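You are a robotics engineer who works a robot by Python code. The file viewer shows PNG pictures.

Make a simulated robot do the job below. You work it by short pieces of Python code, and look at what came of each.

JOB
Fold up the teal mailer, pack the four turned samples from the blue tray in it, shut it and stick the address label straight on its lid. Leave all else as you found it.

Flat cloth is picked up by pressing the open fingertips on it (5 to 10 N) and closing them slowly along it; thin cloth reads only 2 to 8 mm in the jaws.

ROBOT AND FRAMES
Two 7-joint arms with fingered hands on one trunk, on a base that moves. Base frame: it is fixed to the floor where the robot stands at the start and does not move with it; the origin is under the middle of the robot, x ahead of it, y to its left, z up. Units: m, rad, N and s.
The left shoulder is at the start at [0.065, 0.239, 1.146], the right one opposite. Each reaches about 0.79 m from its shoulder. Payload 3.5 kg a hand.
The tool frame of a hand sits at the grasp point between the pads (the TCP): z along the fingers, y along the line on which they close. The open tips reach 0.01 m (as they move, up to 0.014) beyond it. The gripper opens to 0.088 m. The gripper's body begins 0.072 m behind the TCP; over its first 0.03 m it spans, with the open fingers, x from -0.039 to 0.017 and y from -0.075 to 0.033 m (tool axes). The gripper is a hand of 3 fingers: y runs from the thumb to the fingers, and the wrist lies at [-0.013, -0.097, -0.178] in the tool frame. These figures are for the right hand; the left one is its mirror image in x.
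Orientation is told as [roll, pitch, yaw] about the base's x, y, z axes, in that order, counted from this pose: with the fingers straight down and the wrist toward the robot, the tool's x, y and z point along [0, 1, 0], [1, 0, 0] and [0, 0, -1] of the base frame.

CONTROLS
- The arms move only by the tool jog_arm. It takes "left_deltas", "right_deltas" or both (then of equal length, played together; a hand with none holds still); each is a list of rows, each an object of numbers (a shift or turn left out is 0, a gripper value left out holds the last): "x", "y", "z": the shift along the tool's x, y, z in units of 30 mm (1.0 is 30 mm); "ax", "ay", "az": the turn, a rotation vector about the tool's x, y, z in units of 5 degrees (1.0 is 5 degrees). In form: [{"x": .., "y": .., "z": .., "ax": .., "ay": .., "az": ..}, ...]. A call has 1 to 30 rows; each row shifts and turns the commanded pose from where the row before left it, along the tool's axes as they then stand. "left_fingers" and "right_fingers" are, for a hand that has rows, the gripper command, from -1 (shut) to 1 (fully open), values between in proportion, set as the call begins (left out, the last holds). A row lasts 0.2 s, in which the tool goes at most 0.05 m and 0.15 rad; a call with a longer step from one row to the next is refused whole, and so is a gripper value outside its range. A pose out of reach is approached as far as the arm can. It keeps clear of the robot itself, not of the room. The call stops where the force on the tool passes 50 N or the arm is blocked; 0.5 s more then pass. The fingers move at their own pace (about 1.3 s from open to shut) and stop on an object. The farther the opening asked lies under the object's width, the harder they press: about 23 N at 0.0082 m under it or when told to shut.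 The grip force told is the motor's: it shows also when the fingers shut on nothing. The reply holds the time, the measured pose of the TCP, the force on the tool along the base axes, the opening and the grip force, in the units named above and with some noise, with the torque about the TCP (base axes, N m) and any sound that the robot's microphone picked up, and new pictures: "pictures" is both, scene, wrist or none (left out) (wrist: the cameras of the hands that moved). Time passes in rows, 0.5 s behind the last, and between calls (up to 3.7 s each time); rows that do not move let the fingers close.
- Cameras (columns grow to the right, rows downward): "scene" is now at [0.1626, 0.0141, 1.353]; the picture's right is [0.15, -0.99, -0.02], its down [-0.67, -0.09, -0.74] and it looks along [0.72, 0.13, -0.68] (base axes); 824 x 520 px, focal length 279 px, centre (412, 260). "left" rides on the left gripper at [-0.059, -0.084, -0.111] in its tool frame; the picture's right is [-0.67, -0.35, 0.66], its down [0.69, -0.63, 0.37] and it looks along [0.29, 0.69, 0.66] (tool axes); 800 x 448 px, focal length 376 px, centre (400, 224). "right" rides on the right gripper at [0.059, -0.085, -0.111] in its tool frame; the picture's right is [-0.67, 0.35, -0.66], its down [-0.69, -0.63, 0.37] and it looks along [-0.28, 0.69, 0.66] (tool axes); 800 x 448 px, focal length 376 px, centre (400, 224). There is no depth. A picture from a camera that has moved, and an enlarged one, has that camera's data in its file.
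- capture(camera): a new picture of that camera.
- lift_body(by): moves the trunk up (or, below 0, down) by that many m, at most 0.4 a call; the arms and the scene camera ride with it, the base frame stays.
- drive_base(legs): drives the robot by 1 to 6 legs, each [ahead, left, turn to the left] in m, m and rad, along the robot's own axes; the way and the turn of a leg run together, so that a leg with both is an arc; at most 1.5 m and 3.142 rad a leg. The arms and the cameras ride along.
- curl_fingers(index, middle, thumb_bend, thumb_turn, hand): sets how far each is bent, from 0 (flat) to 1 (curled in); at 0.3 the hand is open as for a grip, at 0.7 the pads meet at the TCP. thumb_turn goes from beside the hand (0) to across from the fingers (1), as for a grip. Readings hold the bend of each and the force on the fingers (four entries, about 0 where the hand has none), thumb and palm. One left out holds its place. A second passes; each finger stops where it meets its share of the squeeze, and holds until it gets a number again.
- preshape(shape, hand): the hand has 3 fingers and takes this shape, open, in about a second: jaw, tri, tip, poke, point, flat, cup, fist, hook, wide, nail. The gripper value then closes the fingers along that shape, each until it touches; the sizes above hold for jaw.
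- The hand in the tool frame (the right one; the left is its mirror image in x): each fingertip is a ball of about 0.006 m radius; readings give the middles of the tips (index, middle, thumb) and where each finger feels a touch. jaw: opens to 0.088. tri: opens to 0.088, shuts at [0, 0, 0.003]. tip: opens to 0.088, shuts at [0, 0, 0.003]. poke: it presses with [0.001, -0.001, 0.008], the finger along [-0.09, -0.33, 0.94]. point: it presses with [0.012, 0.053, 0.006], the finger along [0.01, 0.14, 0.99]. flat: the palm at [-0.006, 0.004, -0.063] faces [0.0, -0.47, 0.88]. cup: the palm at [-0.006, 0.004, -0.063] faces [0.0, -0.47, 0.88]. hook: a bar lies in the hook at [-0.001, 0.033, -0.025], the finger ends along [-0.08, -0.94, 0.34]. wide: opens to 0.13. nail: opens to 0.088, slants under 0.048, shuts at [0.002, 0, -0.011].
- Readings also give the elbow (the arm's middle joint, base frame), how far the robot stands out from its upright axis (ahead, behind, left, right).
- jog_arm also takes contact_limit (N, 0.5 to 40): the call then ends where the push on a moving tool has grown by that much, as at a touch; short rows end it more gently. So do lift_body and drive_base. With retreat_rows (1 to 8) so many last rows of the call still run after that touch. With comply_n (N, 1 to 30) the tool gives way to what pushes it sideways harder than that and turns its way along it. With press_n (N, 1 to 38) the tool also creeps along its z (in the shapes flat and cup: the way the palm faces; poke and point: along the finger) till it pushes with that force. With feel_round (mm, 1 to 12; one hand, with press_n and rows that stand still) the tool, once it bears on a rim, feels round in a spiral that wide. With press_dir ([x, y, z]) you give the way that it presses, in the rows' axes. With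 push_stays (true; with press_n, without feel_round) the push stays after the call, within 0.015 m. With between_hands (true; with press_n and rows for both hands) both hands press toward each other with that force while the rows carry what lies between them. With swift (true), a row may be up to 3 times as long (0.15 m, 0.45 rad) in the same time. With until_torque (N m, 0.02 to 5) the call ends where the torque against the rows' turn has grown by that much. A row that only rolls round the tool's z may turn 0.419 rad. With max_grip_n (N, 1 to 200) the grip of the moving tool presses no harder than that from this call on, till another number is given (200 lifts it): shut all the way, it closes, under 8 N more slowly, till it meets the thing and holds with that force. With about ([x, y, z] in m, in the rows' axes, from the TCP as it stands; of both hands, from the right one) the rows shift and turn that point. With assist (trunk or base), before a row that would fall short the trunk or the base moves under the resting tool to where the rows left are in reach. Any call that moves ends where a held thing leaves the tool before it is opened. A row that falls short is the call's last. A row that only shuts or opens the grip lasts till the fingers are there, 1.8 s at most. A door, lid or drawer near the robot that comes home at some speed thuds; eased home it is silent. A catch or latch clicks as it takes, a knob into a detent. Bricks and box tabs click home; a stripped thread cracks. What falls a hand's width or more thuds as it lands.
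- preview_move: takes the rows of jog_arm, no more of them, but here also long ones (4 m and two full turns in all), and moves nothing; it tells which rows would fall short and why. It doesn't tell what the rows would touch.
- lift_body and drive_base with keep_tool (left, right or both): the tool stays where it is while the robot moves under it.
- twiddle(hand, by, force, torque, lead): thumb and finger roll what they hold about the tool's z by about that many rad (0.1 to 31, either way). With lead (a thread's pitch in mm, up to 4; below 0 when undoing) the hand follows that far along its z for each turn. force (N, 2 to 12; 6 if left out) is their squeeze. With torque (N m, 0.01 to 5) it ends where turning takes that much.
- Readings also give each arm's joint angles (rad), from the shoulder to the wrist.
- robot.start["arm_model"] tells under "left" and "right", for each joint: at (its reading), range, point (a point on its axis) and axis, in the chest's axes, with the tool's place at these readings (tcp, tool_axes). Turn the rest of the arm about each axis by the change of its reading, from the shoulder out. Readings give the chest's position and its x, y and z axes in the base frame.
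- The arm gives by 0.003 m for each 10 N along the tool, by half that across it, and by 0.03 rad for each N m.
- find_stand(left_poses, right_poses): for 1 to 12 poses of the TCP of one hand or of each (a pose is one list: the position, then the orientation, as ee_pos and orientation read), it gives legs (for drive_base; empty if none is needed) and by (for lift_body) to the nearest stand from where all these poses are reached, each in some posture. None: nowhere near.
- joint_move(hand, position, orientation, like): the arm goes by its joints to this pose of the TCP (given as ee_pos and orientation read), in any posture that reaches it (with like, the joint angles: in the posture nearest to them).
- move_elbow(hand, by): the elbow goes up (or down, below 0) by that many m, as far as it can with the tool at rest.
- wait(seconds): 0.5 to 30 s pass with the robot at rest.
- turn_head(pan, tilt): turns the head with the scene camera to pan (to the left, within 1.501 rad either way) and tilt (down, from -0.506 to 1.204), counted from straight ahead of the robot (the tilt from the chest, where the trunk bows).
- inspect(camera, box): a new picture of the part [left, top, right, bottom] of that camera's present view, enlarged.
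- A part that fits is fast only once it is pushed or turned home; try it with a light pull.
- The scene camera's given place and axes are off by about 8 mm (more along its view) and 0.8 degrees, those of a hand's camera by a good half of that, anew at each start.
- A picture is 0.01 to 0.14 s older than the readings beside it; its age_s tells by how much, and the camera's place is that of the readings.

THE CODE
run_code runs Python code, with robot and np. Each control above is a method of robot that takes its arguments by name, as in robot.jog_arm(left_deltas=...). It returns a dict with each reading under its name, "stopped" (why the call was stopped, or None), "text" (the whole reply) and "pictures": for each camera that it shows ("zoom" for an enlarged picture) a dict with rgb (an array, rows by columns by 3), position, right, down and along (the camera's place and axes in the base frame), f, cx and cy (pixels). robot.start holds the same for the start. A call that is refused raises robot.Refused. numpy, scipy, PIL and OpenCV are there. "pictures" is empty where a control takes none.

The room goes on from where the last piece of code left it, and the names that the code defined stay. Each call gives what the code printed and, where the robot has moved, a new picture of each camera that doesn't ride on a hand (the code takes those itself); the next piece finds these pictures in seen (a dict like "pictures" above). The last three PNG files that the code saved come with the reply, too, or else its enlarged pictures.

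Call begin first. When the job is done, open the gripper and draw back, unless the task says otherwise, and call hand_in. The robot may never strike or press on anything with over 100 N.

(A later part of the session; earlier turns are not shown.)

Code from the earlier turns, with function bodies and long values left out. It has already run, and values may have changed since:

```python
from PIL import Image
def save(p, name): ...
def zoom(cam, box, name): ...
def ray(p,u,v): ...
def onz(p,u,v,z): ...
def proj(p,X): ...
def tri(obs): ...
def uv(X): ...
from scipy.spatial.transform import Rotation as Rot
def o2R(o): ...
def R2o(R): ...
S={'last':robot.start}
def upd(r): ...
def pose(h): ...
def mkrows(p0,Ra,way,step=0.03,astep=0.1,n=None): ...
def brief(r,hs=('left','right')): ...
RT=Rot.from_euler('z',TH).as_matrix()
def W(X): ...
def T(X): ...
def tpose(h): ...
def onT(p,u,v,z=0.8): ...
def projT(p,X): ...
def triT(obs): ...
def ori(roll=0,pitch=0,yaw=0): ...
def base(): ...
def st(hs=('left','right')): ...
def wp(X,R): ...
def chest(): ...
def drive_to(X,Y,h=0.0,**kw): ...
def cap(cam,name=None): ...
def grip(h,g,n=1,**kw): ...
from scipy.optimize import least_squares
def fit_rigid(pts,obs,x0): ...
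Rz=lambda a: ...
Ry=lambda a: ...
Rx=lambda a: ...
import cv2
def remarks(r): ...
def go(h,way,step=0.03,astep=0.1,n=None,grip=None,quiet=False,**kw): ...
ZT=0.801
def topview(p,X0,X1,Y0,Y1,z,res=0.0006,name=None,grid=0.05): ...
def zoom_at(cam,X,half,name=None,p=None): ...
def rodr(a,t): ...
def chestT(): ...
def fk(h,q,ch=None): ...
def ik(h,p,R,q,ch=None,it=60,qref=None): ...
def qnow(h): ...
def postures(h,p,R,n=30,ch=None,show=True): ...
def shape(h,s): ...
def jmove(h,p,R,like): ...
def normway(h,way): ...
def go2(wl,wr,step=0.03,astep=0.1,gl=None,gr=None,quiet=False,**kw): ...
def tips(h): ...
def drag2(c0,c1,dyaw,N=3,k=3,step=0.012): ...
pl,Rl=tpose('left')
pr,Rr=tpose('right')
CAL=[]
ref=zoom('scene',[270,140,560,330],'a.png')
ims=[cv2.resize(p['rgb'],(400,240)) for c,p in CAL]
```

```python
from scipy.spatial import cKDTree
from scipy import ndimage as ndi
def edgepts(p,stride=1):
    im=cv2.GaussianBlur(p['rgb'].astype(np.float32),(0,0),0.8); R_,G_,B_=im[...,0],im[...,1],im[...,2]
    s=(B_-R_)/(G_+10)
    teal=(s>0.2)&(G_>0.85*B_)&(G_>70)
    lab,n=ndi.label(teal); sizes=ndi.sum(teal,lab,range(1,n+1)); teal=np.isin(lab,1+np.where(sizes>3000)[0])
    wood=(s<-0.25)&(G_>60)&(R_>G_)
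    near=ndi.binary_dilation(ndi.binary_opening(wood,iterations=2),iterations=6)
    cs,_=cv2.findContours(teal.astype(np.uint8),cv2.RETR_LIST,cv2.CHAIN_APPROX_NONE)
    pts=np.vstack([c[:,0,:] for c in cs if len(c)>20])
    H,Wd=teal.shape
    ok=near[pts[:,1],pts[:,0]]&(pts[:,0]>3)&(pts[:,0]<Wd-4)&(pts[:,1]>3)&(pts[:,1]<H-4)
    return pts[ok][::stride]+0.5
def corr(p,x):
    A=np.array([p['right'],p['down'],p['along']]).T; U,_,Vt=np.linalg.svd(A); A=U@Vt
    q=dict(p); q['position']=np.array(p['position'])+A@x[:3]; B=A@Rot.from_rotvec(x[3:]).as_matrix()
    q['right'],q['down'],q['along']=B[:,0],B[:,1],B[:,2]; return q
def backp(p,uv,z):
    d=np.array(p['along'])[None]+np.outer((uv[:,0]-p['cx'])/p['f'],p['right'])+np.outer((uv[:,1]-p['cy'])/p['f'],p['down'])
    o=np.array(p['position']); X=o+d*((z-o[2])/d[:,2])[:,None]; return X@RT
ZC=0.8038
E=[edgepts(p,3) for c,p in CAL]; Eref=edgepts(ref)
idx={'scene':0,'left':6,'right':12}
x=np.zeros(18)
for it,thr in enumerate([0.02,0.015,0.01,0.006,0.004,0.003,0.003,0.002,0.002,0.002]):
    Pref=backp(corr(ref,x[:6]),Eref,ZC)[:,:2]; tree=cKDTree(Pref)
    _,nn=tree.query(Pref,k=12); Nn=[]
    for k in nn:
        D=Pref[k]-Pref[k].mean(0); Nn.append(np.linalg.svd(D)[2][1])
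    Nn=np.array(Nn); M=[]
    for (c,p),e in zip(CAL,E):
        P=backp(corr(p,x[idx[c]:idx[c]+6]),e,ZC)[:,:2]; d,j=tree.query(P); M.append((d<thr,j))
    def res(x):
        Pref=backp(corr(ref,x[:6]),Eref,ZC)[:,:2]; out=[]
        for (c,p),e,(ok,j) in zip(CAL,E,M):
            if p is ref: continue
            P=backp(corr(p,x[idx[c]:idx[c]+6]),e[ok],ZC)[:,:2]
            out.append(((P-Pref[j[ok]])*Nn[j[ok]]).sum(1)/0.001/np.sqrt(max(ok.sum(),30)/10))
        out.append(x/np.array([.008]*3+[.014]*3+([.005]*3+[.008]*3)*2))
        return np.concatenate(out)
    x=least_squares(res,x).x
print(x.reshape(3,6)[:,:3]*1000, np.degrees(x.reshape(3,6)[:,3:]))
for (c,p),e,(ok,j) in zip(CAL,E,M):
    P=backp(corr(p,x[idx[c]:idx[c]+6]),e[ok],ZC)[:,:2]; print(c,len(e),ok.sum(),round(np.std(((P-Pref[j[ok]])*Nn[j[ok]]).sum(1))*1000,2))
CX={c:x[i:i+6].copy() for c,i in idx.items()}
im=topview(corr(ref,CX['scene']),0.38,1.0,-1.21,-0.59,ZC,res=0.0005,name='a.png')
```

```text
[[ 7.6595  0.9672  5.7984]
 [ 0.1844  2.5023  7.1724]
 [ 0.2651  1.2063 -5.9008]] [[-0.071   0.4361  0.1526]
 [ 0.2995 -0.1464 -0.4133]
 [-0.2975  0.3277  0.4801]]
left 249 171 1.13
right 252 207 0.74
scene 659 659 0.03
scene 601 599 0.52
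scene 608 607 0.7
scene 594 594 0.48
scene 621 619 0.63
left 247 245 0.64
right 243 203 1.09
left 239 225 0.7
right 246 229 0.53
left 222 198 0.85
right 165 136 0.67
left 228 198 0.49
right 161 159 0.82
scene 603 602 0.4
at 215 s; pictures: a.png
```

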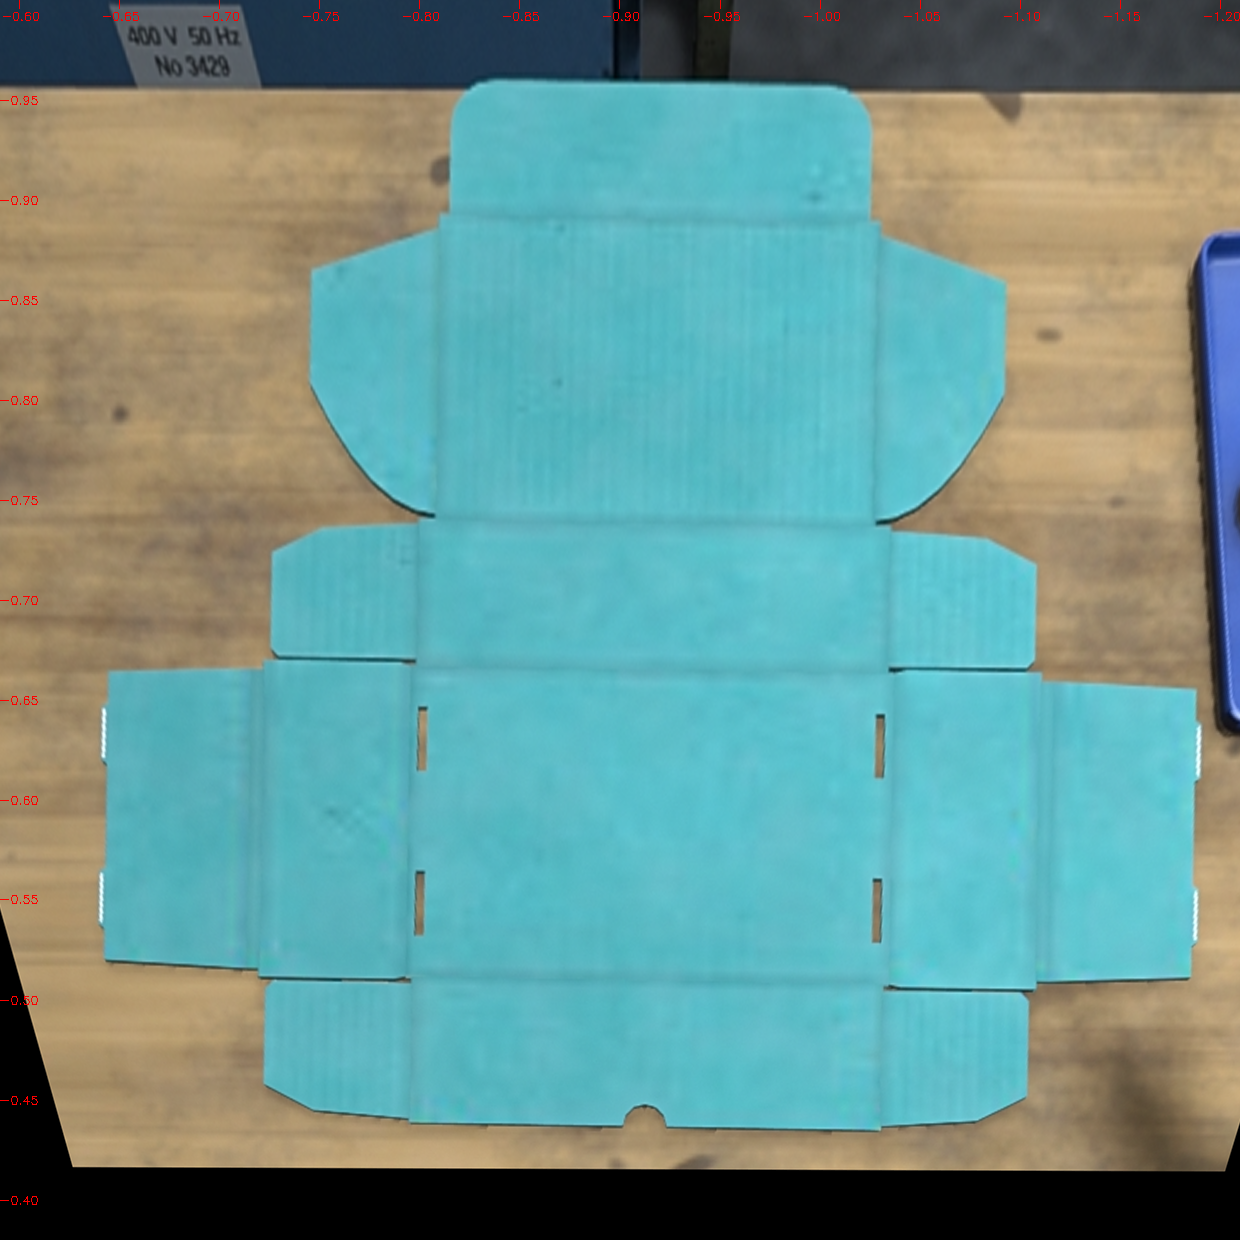

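```python
def cap(cam,name=None):
    p=corr(robot.capture(camera=cam)['pictures'][cam],CX[cam])
    if name: save(p,name)
    return p
def zoom(cam, box, name=None):
    p=corr(robot.inspect(camera=cam, box=[int(round(b)) for b in box])['pictures']['zoom'],CX[cam])
    if name: save(p,name)
    return p
def zoom_at(cam,X,half,name=None,p=None):
    p=p or cap(cam); c=projT(p,X); d=(W(X)-np.array(p['position']))@np.array(p['along']); hw=p['f']*half/d
    Hh,Ww=p['rgb'].shape[:2]; hh=hw*Hh/Ww
    return zoom(cam,[max(0,c[0]-hw),max(0,c[1]-hh),min(Ww,c[0]+hw),min(Hh,c[1]+hh)],name)
def elbow(h,z):
    r=upd(robot.move_elbow(hand=h,by=float(z-S['last'][h+'_elbow'][2]))); remarks(r); print(h,'elbow',T(r[h+'_elbow']),qnow(h))
elbow('left',1.05); elbow('right',1.05)
shape('right','nail')
go('right',[([0.52,-0.92,1.05],ori(0,0,70))],grip=-0.3)
go('right',[([0.52,-0.92,1.05],Rz(70)@Rx(-50)@ori())])
print(qnow('right'),S['last']['right_fingertips'])
p,R=tpose('right')
ims=[]
for g in (0.1,-0.3,-0.6,-0.85):
    r=grip('right',g,n=2); print(r['right_fingertips'],r['right_bend'])
    q=zoom_at('scene',p-R[:,2]*0.015,0.07); im=q['rgb'].copy()
    for t in list(tips('right'))+[p,p+0.01*R[:,1],p+0.01*R[:,2]]:
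        c=projT(q,t); cv2.circle(im,(int(c[0]),int(c[1])),3,(255,0,0),-1)
    ims.append(im)
Image.fromarray(np.vstack([np.hstack(ims[:2]),np.hstack(ims[2:])])).save('a.png')
```

```text
>> left hand out of reach, approached as far as the arm can: row 1
left elbow [ 0.1744 -0.3809  1.2694] [ 0.574  2.028 -0.538  2.508  1.581 -0.679  0.749]
   >> right hand out of reach, approached as far as the arm can: row 1
right elbow [ 0.1685 -1.4135  1.2614] [ 0.909  2.021 -0.906  2.51   1.588 -0.684  0.695]
t=220.5 stopped=None
 right: p=[ 0.5182 -0.9185  1.0515] o=[ 0.1 -0.1 70.1] F=[-0.3  0.6  0.9] open=0.0307 g=0.1 ff=[0.0, 0.0, 0.1, 0.1, 0.0, 0.0]
t=223.4 stopped=None
 right: p=[ 0.5211 -0.9229  1.0486] o=[-50.1  -0.5  69.8] F=[0.1 0.3 0.4] open=0.0307 g=0.0 ff=[0.0, 0.0, 0.0, 0.0, 0.0, 0.1]
[ 1.599  0.826 -1.236  2.424  1.148 -1.813  1.028] [[0.0005, 0.0205, -0.0092], [-0.0076, -0.0033, -0.0401], [0.0011, -0.0223, -0.0126]]
t=224.4 stopped=None
 right: p=[ 0.5213 -0.9229  1.0488] o=[-50.1  -0.5  69.7] F=[0.4 0.8 0.6] open=0.0487 g=0.1 ff=[0.1, 0.0, 0.0, 0.1, 0.1, 0.0]
[[0.0005, 0.0301, -0.0108], [-0.0076, -0.0033, -0.0401], [0.0003, -0.0315, -0.0101]] [0.54, 0.93, 0.38, 1.0]
t=226.1 stopped=None
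 right: p=[ 0.5213 -0.9229  1.0488] o=[-50.1  -0.5  69.7] F=[ 0.4 -0.9  1. ] open=0.0306 g=0.0 ff=[0.1, 0.1, 0.1, 0.0, 0.1, 0.1]
[[0.0016, 0.0218, -0.0101], [-0.0076, -0.0033, -0.0401], [0.0007, -0.0216, -0.0112]] [0.66, 0.93, 0.48, 1.0]
t=227.3 stopped=None
 right: p=[ 0.5213 -0.9229  1.0488] o=[-50.1  -0.5  69.7] F=[ 0.2 -0.2  0.4] open=0.018 g=0.2 ff=[0.0, 0.1, 0.0, 0.0, 0.1, 0.0]
[[0.0018, 0.0139, -0.0106], [-0.0076, -0.0033, -0.0401], [0.0019, -0.0143, -0.0121]] [0.72, 0.93, 0.5, 1.0]
t=228.5 stopped=None
 right: p=[ 0.5213 -0.9229  1.0488] o=[-50.1  -0.5  69.7] F=[-0.1 -0.3 -0.3] open=0.0068 g=0.0 ff=[0.0, 0.1, 0.1, 0.0, 0.0, 0.0]
[[0.0026, 0.0091, -0.0121], [-0.0068, -0.0023, -0.0396], [0.0024, -0.0101, -0.0117]] [0.74, 0.93, 0.5, 1.0]
at 229 s; pictures: scene, a.png
```

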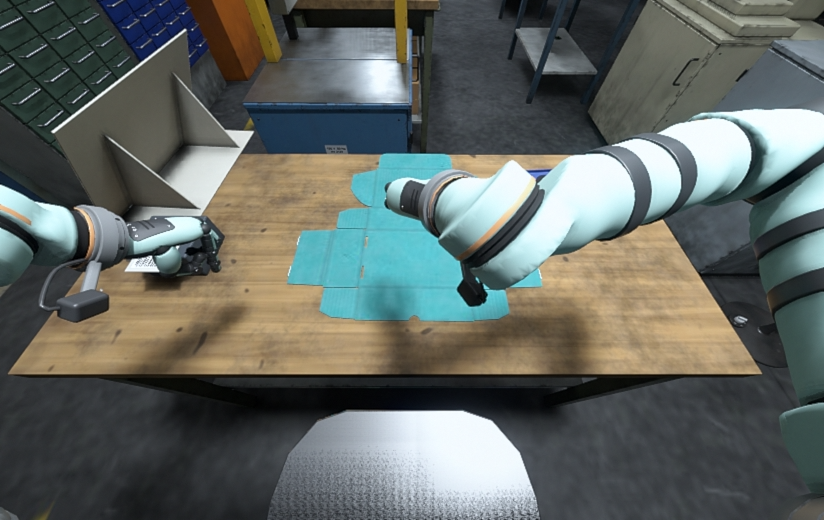

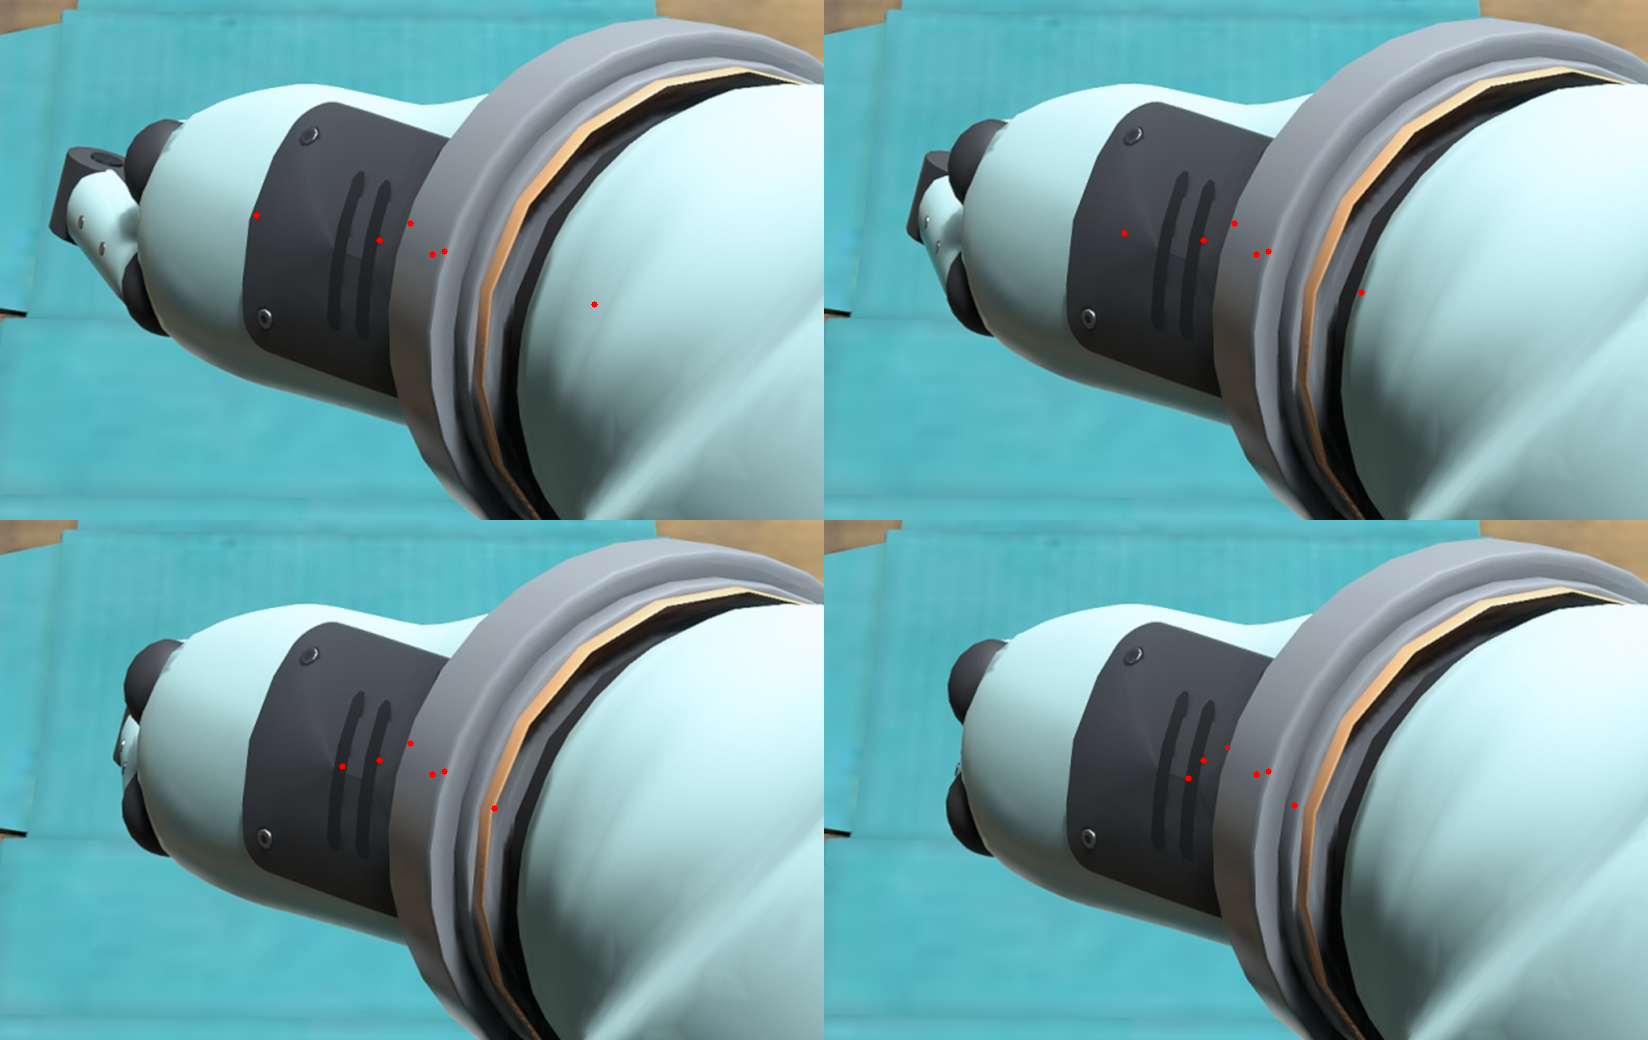

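```python
go('right',[([0.52,-0.92,1.02],Rz(80)@Rx(35)@ori())])
print(qnow('right'))
p,R=tpose('right')
ims=[]
for g in (0.1,-0.3,-0.6,-0.85):
    r=grip('right',g,n=2); print(r['right_fingertips'],r['right_bend'])
    q=zoom_at('scene',p-R[:,2]*0.015,0.07); im=q['rgb'].copy()
    for t in list(tips('right'))+[p,p+0.01*R[:,1],p+0.01*R[:,2]]:
        c=projT(q,t); cv2.circle(im,(int(c[0]),int(c[1])),3,(255,0,0),-1)
    ims.append(im)
Image.fromarray(np.vstack([np.hstack(ims[:2]),np.hstack(ims[2:])])).save('a.png')
```

```text
t=232.1 stopped=None
 right: p=[ 0.5204 -0.9201  1.0207] o=[34.8  0.4 80.3] F=[ 0.7  0.4 -0.4] open=0.0063 g=0.0 ff=[0.1, 0.0, 0.1, 0.1, 0.1, 0.0]
[ 1.398  0.789 -1.002  1.539  2.637 -1.545  0.211]
t=233.2 stopped=None
 right: p=[ 0.5205 -0.92    1.0208] o=[35.   0.3 80.2] F=[0.1 0.3 0.3] open=0.0489 g=0.0 ff=[0.1, 0.0, 0.0, 0.1, 0.0, 0.1]
[[-0.0002, 0.0296, -0.009], [-0.0067, -0.0035, -0.0389], [-0.0001, -0.0303, -0.0107]] [0.55, 0.93, 0.38, 1.0]
t=234.7 stopped=None
 right: p=[ 0.5205 -0.92    1.0208] o=[35.   0.3 80.2] F=[-0.8 -0.3 -0.3] open=0.0306 g=0.1 ff=[0.0, 0.0, 0.1, 0.0, 0.0, 0.1]
[[0.0015, 0.0216, -0.0095], [-0.0074, -0.0034, -0.0408], [0.0015, -0.0215, -0.012]] [0.66, 0.93, 0.47, 1.0]
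t=236.2 stopped=None
 right: p=[ 0.5205 -0.92    1.0208] o=[35.   0.3 80.2] F=[ 0.7 -0.6  0.1] open=0.017 g=0.0 ff=[0.0, 0.0, 0.0, 0.0, 0.1, 0.0]
[[0.0018, 0.0139, -0.0114], [-0.0074, -0.0034, -0.0408], [0.0016, -0.0148, -0.0114]] [0.72, 0.93, 0.5, 1.0]
t=237.4 stopped=None
 right: p=[ 0.5205 -0.92    1.0208] o=[35.   0.3 80.2] F=[ 0.4 -0.   0.7] open=0.0053 g=0.1 ff=[0.0, 0.1, 0.0, 0.1, 0.1, 0.0]
[[0.0031, 0.0075, -0.0108], [-0.0074, -0.0034, -0.0408], [0.0019, -0.0085, -0.0118]] [0.74, 0.93, 0.5, 1.0]
at 237 s; pictures: scene, a.png
```

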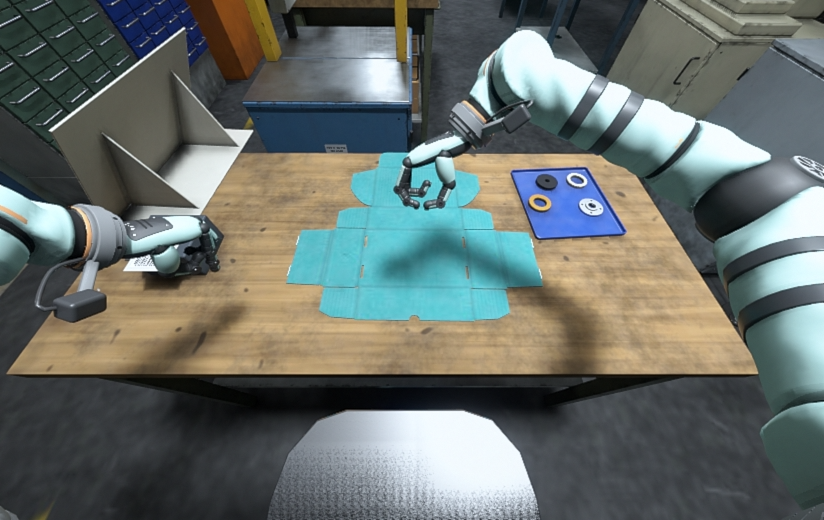

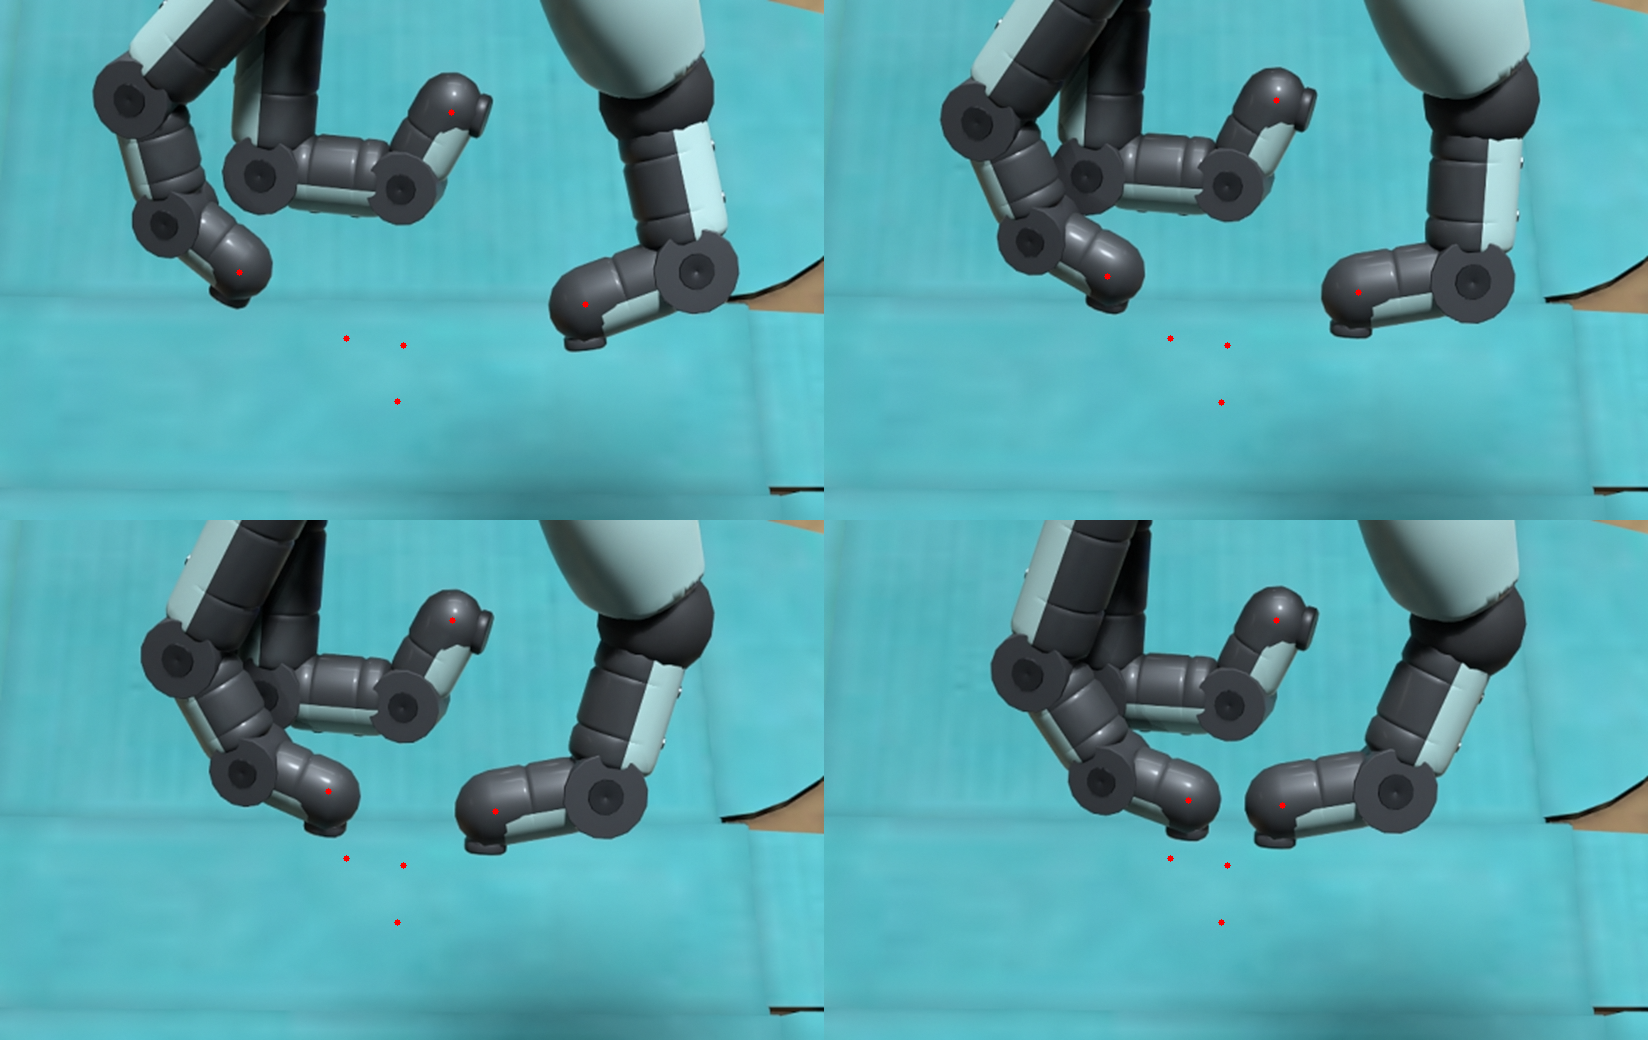

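```python
def sideview(h,res=0.0005):
    p,R=tpose(h); q=zoom_at('scene',p-R[:,2]*0.08-R[:,1]*0.02,0.26)
    ys=0.11-(np.arange(int(0.27/res))+0.5)*res; zs=-0.21+(np.arange(int(0.24/res))+0.5)*res
    ZZ,YY=np.meshgrid(zs,ys,indexing='ij')
    P=(p+YY[...,None]*R[:,1]+ZZ[...,None]*R[:,2])@RT.T-np.array(q['position'])
    d=P@q['along']; u=q['cx']+q['f']*(P@q['right'])/d; v=q['cy']+q['f']*(P@q['down'])/d
    im=np.ascontiguousarray(cv2.remap(q['rgb'],(u-0.5).astype(np.float32),(v-0.5).astype(np.float32),cv2.INTER_CUBIC))
    for y in np.arange(-0.14,0.101,0.02):
        for z in np.arange(-0.2,0.021,0.02):
            cv2.circle(im,(int((0.11-y)/res),int((z+0.21)/res)),3 if abs(y)+abs(z)<1e-6 else 1,(255,0,0),-1)
        cv2.putText(im,f'{y*1000:.0f}',(int((0.11-y)/res)-12,475),0,0.4,(255,0,0),1)
    for z in np.arange(-0.2,0.021,0.02): cv2.putText(im,f'{z*1000:.0f}',(0,int((z+0.21)/res)+4),0,0.4,(255,0,0),1)
    return im
def curl(h,**k):
    r=upd(robot.curl_fingers(hand=h,**k)); remarks(r); print(h,'tips',r[h+'_fingertips'],r[h+'_bend'],r[h+'_finger forces']); return r
ims=[]
shape('right','jaw'); grip('right',1,n=2); ims.append(sideview('right'))
grip('right',-0.9,n=4); ims.append(sideview('right'))
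shape('right','wide'); print(S['last']['right_fingertips']); ims.append(sideview('right'))
shape('right','poke'); ims.append(sideview('right'))
curl('right',index=0.0,middle=1,thumb_bend=1,thumb_turn=0.6); ims.append(sideview('right'))
curl('right',index=0.1,middle=0.1,thumb_bend=0,thumb_turn=1); ims.append(sideview('right'))
Image.fromarray(np.vstack([np.hstack(ims[:3]),np.hstack(ims[3:])])).save('a.png')
```

```text
t=238.9 stopped=None
 right: p=[ 0.5205 -0.92    1.0208] o=[35.   0.3 80.2] F=[-1.1 -0.   0.6] open=0.0866 g=0.0 ff=[0.1, 0.0, 0.0, 0.0, 0.0, 0.0]
t=241.1 stopped=None
 right: p=[ 0.5205 -0.92    1.0208] o=[35.   0.3 80.2] F=[-0.6  0.3  0.5] open=0.0043 g=0.0 ff=[0.0, 0.0, 0.1, 0.1, 0.0, 0.1]
[[0.0047, 0.067, -0.0101], [-0.0085, 0.0694, -0.0089], [-0.0012, -0.0677, -0.0101]]
right tips [[0.0054, 0.021, 0.0066], [-0.0084, -0.0057, -0.0474], [0.0189, 0.0291, -0.0322]] [0.51, 1.0, 1.0, 0.82] [0.1, 0.0, 0.0, 0.0, 0.0, 0.0]
right tips [[0.0062, 0.0395, 0.0051], [-0.0083, 0.0069, -0.0182], [0.0024, -0.0524, 0.0]] [0.36, 0.78, 0.36, 0.96] [0.0, 0.0, 0.1, 0.0, 0.0, 0.1]
at 246 s; pictures: scene, a.png
```

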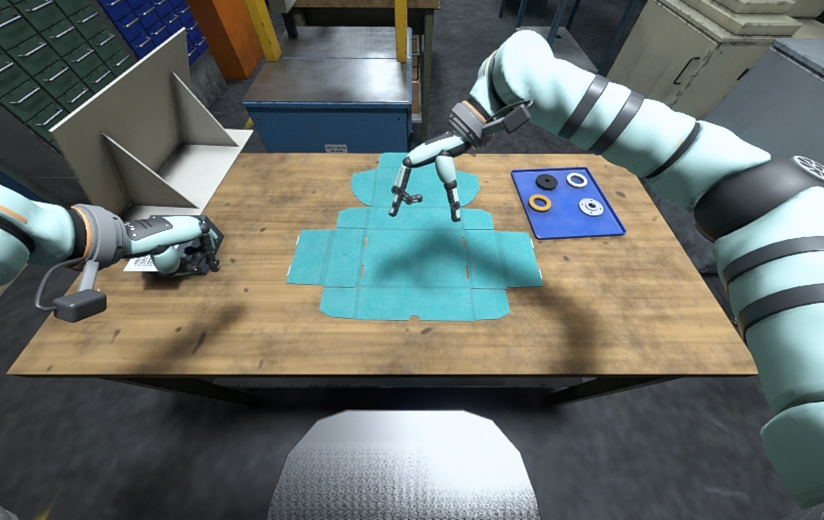

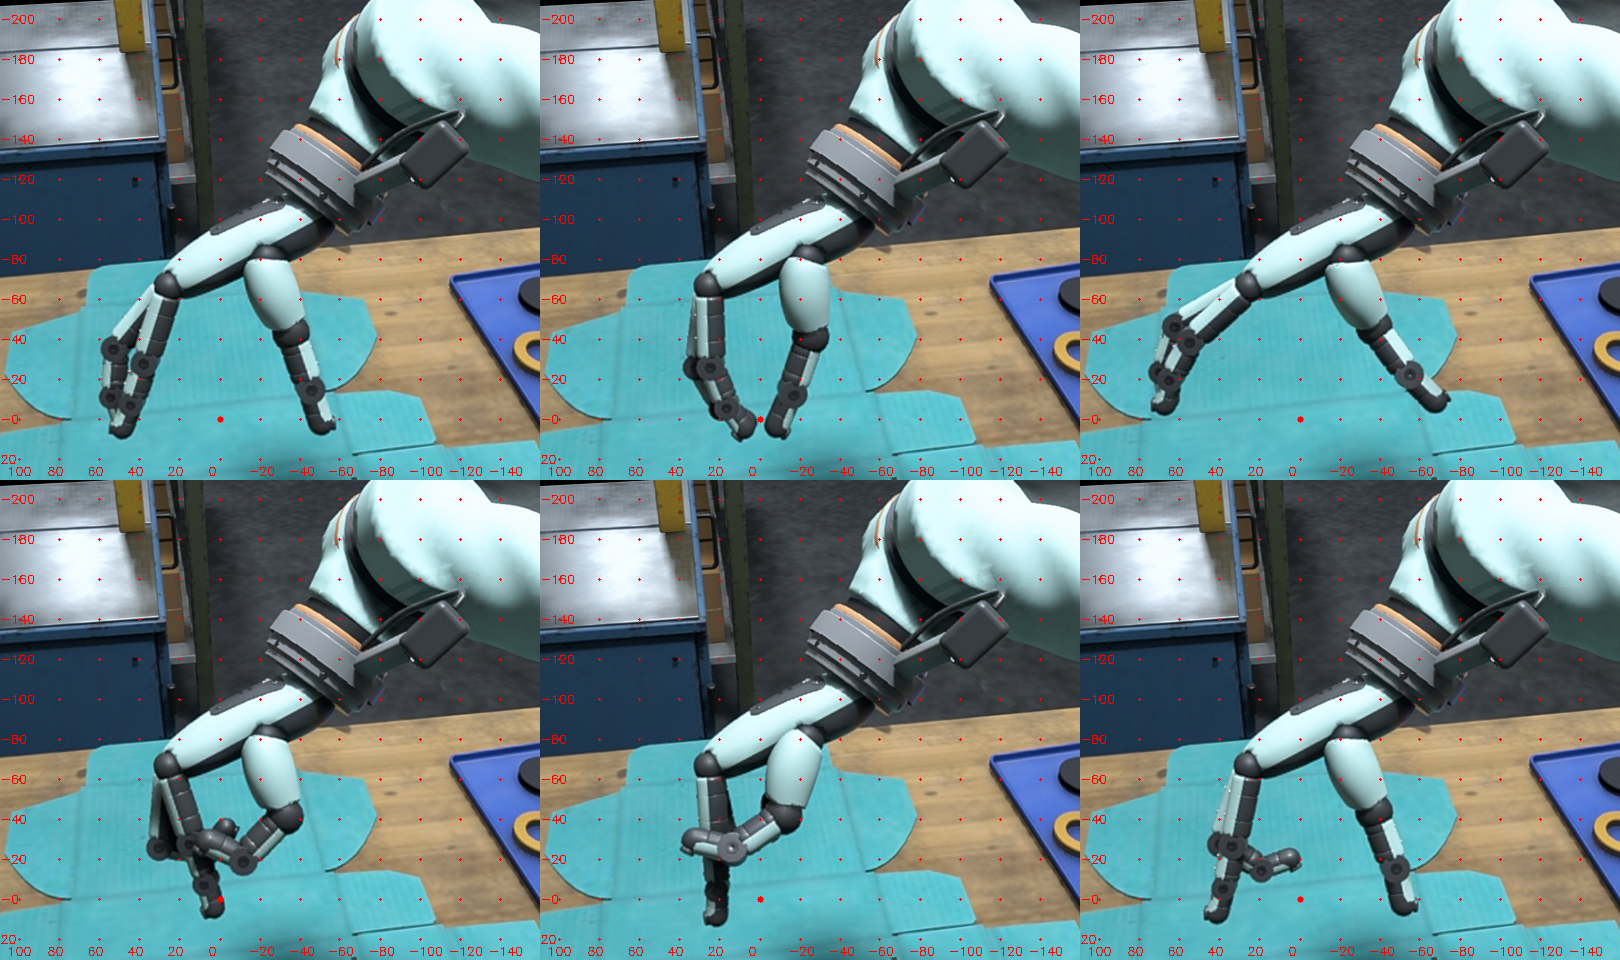

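```python
BX=[0.588,-0.9149,-0.9]
def B(x,y,z=0.0): return np.array([BX[0],BX[1],ZT])+Rz(BX[2])@np.array([x,y,z])
def Binv(X): return Rz(BX[2]).T@(np.array(X)-np.array([BX[0],BX[1],ZT]))
def bo(roll=0,pitch=0,yaw=0): return Rz(BX[2])@ori(roll,pitch,yaw)
def tiploc(h,i): return np.array(S['last'][h+'_fingertips'][i])
def at(X,R,loc): return (np.array(X)-R@np.array(loc),R)
def btips(h): return np.array([Binv(t) for t in tips(h)])
def press(h,N,n=8,stay=True,d=(0,0,-1.)):
    p,R=tpose(h); kw=dict(push_stays=True) if stay else {}
    r=upd(robot.jog_arm(**{h+'_deltas':[{}]*n},press_n=N,press_dir=[float(a) for a in R.T@np.array(d)],**kw)); remarks(r); st([h]); print('  tips',btips(h)[[0,2]].ravel()); return r
shape('right','nail')
Rr=bo(0,-6,0); TN=np.array([0,-0.0305,-0.0105])
go('right',[at(B(-0.17,-0.075,0.10),Rr,TN)],grip=0.1)
Rl=bo(0,0,-75); PK=np.array([-0.0015,0.0,0.003])
go('left',[at(B(0,0.04,0.08),Rl,PK),at(B(0,0.04,0.016),Rl,PK)])
press('left',8)
go('right',[at(B(-0.166,-0.075,0.016),Rr,TN)],step=0.02)
press('right',2,stay=False)
print(qnow('left'),qnow('right'))
zoom_at('scene',B(-0.1,-0.03,0.02),0.2,'a.png'); cap('right','b.png');
```

```text
t=250.8 stopped=None
 right: p=[ 0.4487 -0.9845  0.8931] o=[ 0.3 -6.2 -0.9] F=[-0.4 -0.1  0.4] open=0.0491 g=0.0 ff=[0.0, 0.0, 0.2, 0.1, 0.0, 0.0]
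t=254.6 stopped=None
 left: p=[ 0.5912 -0.8728  0.8192] o=[ -0.2   0.  -75.9] F=[-0.9 -0.3 -0.3] open=0.0 g=0.1 ff=[0.1, 0.1, 0.1, 0.0, 0.0, 0.1]
t=256.4 stopped=None
 left: p=[ 0.5911 -0.8743  0.8105] o=[ -0.2  -0.2 -75.9] F=[ 0.8 -0.2  8.2] open=0.0 g=0.0 ff=[7.4, 0.0, 0.0, 0.0, 0.0, 0.1]
  tips [-0.      0.0413  0.0073 -0.0031  0.0425  0.0442]
t=258.6 stopped=None
 right: p=[ 0.4513 -0.9852  0.8092] o=[ 0.1 -6.1 -1.1] F=[1.1 0.5 0.7] open=0.0491 g=0.1 ff=[0.1, 0.0, 0.0, 0.0, 0.1, 0.0]
t=260.7 stopped=None
 right: p=[ 0.4515 -0.9853  0.8033] o=[ 0.1 -6.1 -1.1] F=[ 0.1  0.2 -0.1] open=0.0491 g=0.1 ff=[0.0, 0.0, 0.1, 0.0, 0.1, 0.0]
  tips [-0.1064 -0.0724  0.0159 -0.1664 -0.0724  0.0091]
[ 1.002  0.595 -0.93   1.527  1.599 -1.18  -0.098] [ 0.972  0.742 -1.464  2.327  0.855 -2.128  2.494]
at 261 s; pictures: scene, a.png, b.png
```

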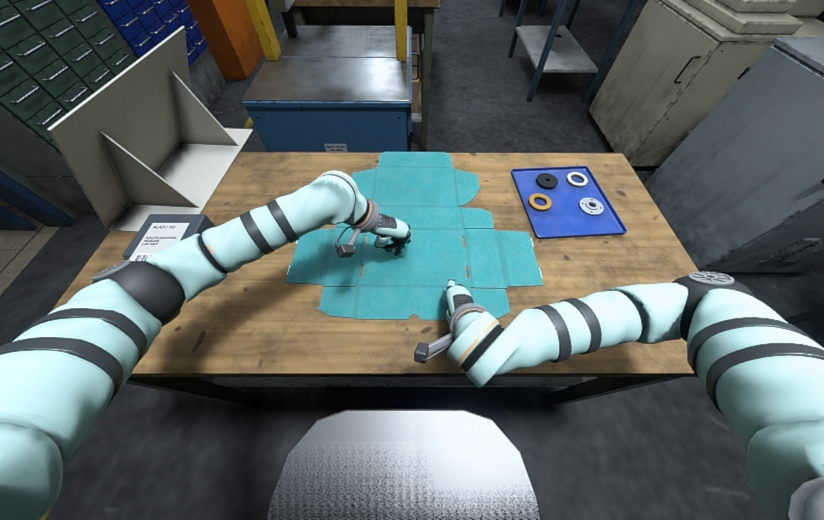

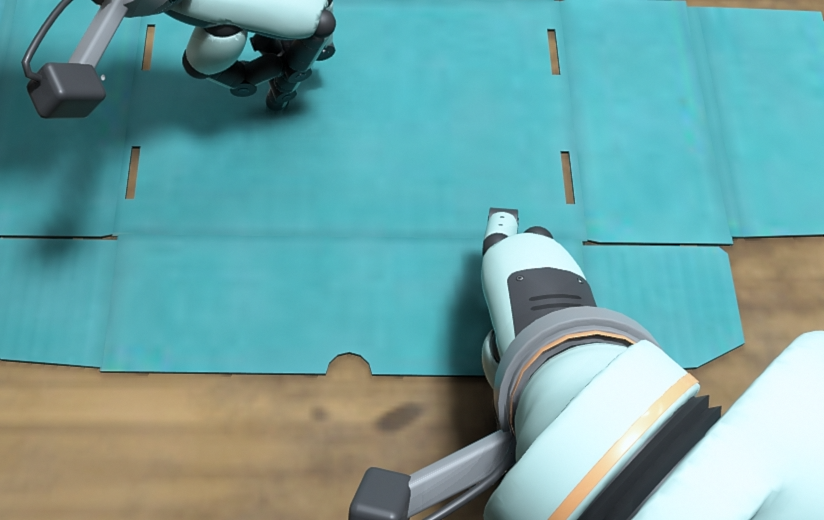

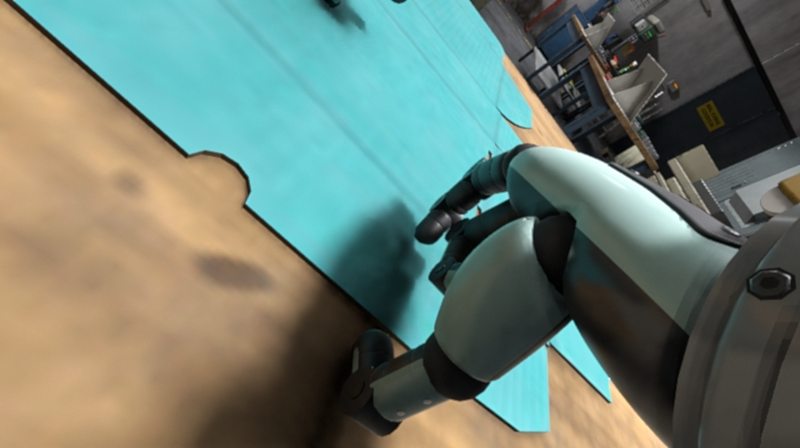

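```python
press('right',2.5,stay=False)
def down(h): return [float(a) for a in tpose(h)[1].T@np.array([0,0,-1.])]
def bvec(x,y,z): return Rz(BX[2])@np.array([x,y,z])
ims=[]
for i in range(4):
    p,R=tpose('right')
    go('right',[p+bvec(0.005 if i else 0.008,0,0)],step=0.002,press_n=2.5,press_dir=down('right'))
    print(btips('right')[2],S['last'].get('right_touch'),S['last']['left_finger forces'])
    ims.append(zoom('right',[270,250,510,400])['rgb'])
    if T(S['last']['right_contact_force'])[0]<-5: break
while len(ims)<4: ims.append(ims[-1]*0)
Image.fromarray(np.vstack([np.hstack(ims[:2]),np.hstack(ims[2:])])).save('a.png')
```

```text
t=262.8 stopped=None
 right: p=[ 0.451  -0.9859  0.7989] o=[ 0.1 -6.  -1.1] F=[0.3 1.3 3. ] open=0.0488 g=0.1 ff=[0.0, 0.1, 0.1, 0.0, 2.4, 0.1]
  tips [-0.1068 -0.0729  0.0115 -0.1681 -0.0733  0.0057]
t=264.1 stopped=None
 right: p=[ 0.4578 -0.9851  0.7987] o=[ 0.1 -6.  -1.1] F=[-1.  -1.   4.4] open=0.0481 g=0.0 ff=[0.1, 0.0, 0.0, 0.0, 4.6, 0.1]
[-0.1614 -0.0725  0.0055] [None, None, [-0.0019, -0.028, -0.0038]] [7.0, 0.0, 0.1, 0.0, 0.0, 0.0]
t=265.2 stopped=None
 right: p=[ 0.4655 -0.9864  0.7994] o=[ 0.1 -6.  -1.1] F=[-1.3  1.   2.6] open=0.0488 g=0.0 ff=[0.0, 0.1, 0.1, 0.1, 3.5, 0.0]
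[-0.1536 -0.0722  0.0059] [None, None, [-0.0008, -0.0281, -0.003]] [5.7, 0.0, 0.0, 0.1, 0.0, 0.1]
t=266.3 stopped=None
 right: p=[ 0.468  -0.9859  0.8   ] o=[ 0.1 -6.  -1.1] F=[-3.4  0.7  3.8] open=0.0486 g=0.0 ff=[0.1, 0.1, 0.0, 0.0, 4.9, 0.1]
[-0.1515 -0.0738  0.0069] [None, None, [-0.0006, -0.0276, -0.0057]] [8.4, 0.0, 0.1, 0.0, 0.1, 0.0]
t=267.4 stopped=None
 right: p=[ 0.4724 -0.9871  0.8003] o=[ 0.  -5.7 -1. ] F=[-6.2 -2.4  5.4] open=0.0488 g=0.1 ff=[0.0, 0.0, 0.0, 0.0, 8.1, 0.0]
[-0.1479 -0.0753  0.0071] [None, None, [-0.0008, -0.0291, -0.0049]] [9.6, 0.0, 0.0, 0.0, 0.0, 0.0]
at 267 s; pictures: scene, a.png
```

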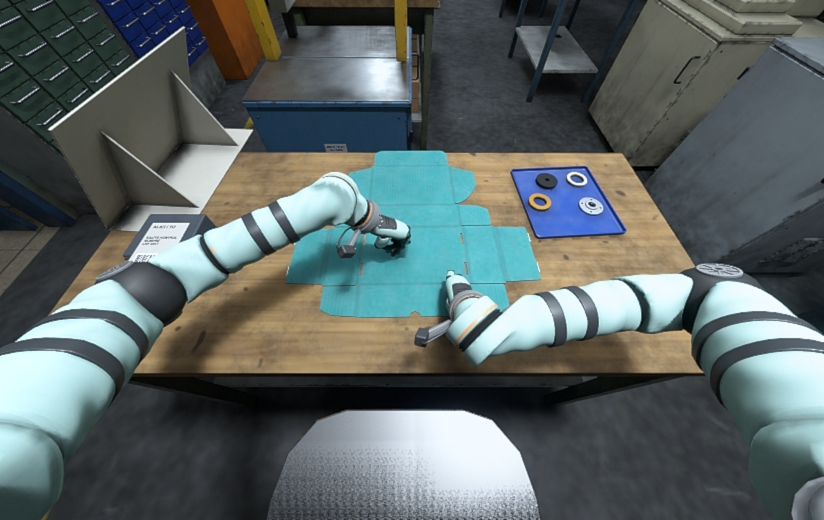

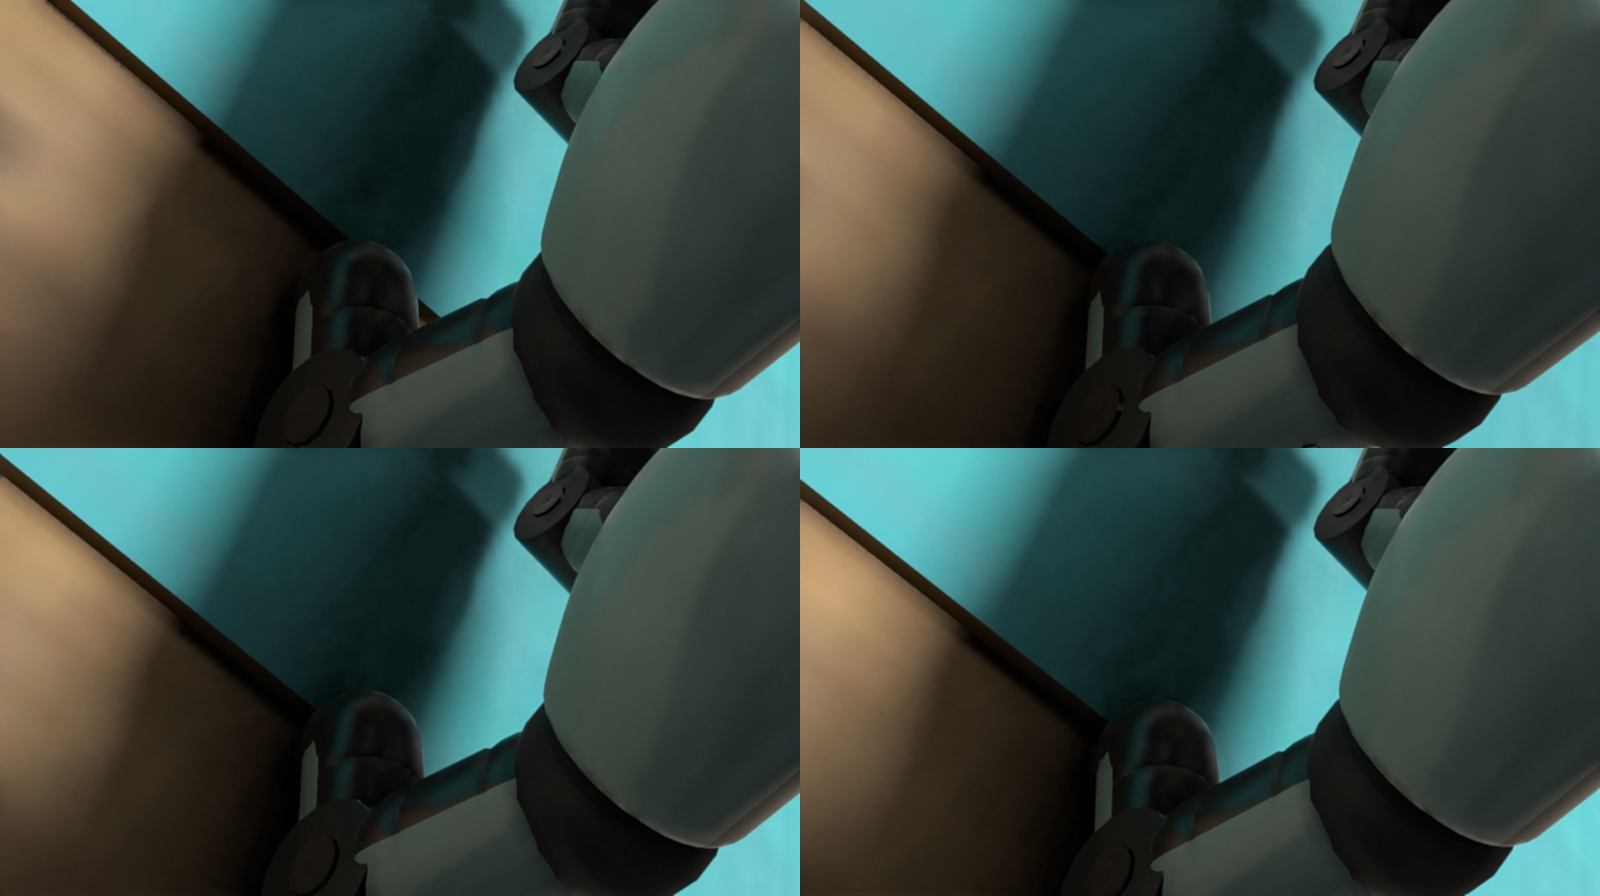

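```python
ims=[]
for i in range(4):
    p,R=tpose('right')
    go('right',[p+bvec(0.001,0,0.003)],step=0.002)
    print(btips('right')[2],S['last'].get('right_touch'),S['last']['left_finger forces'])
    ims.append(zoom('right',[150,150,550,400])['rgb'])
Image.fromarray(np.vstack([np.hstack(ims[:2]),np.hstack(ims[2:])])).save('a.png')
```

```text
t=268.3 stopped=None
 right: p=[ 0.475  -0.9873  0.8025] o=[ 0.  -5.7 -1. ] F=[-4.1 -1.9  0.4] open=0.0489 g=0.0 ff=[0.0, 0.0, 0.0, 0.0, 3.7, 0.1]
[-0.1423 -0.0734  0.0087] [None, None, [-0.0022, -0.0275, -0.0036]] [9.5, 0.0, 0.0, 0.0, 0.0, 0.1]
t=269.2 stopped=None
 right: p=[ 0.4772 -0.9865  0.805 ] o=[ 0.  -5.7 -1. ] F=[ 0.6 -0.  -0.1] open=0.0475 g=0.1 ff=[0.1, 0.1, 0.0, 0.0, 0.0, 0.0]
[-0.1407 -0.0729  0.0118] None [8.9, 0.0, 0.0, 0.1, 0.0, 0.0]
t=270.0 stopped=None
 right: p=[ 0.4781 -0.9863  0.8083] o=[-0.  -5.6 -1. ] F=[0.2 0.3 0.5] open=0.0481 g=0.0 ff=[0.0, 0.0, 0.0, 0.0, 0.1, 0.1]
[-0.1398 -0.0727  0.0152] None [8.8, 0.0, 0.1, 0.1, 0.0, 0.1]
t=270.9 stopped=None
 right: p=[ 0.4788 -0.9862  0.8123] o=[ 0.1 -5.7 -1. ] F=[-0.1  0.4  1. ] open=0.0481 g=0.0 ff=[0.1, 0.0, 0.1, 0.1, 0.0, 0.0]
[-0.1391 -0.0727  0.0191] None [9.6, 0.0, 0.0, 0.0, 0.2, 0.1]
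at 271 s; pictures: scene, a.png
```

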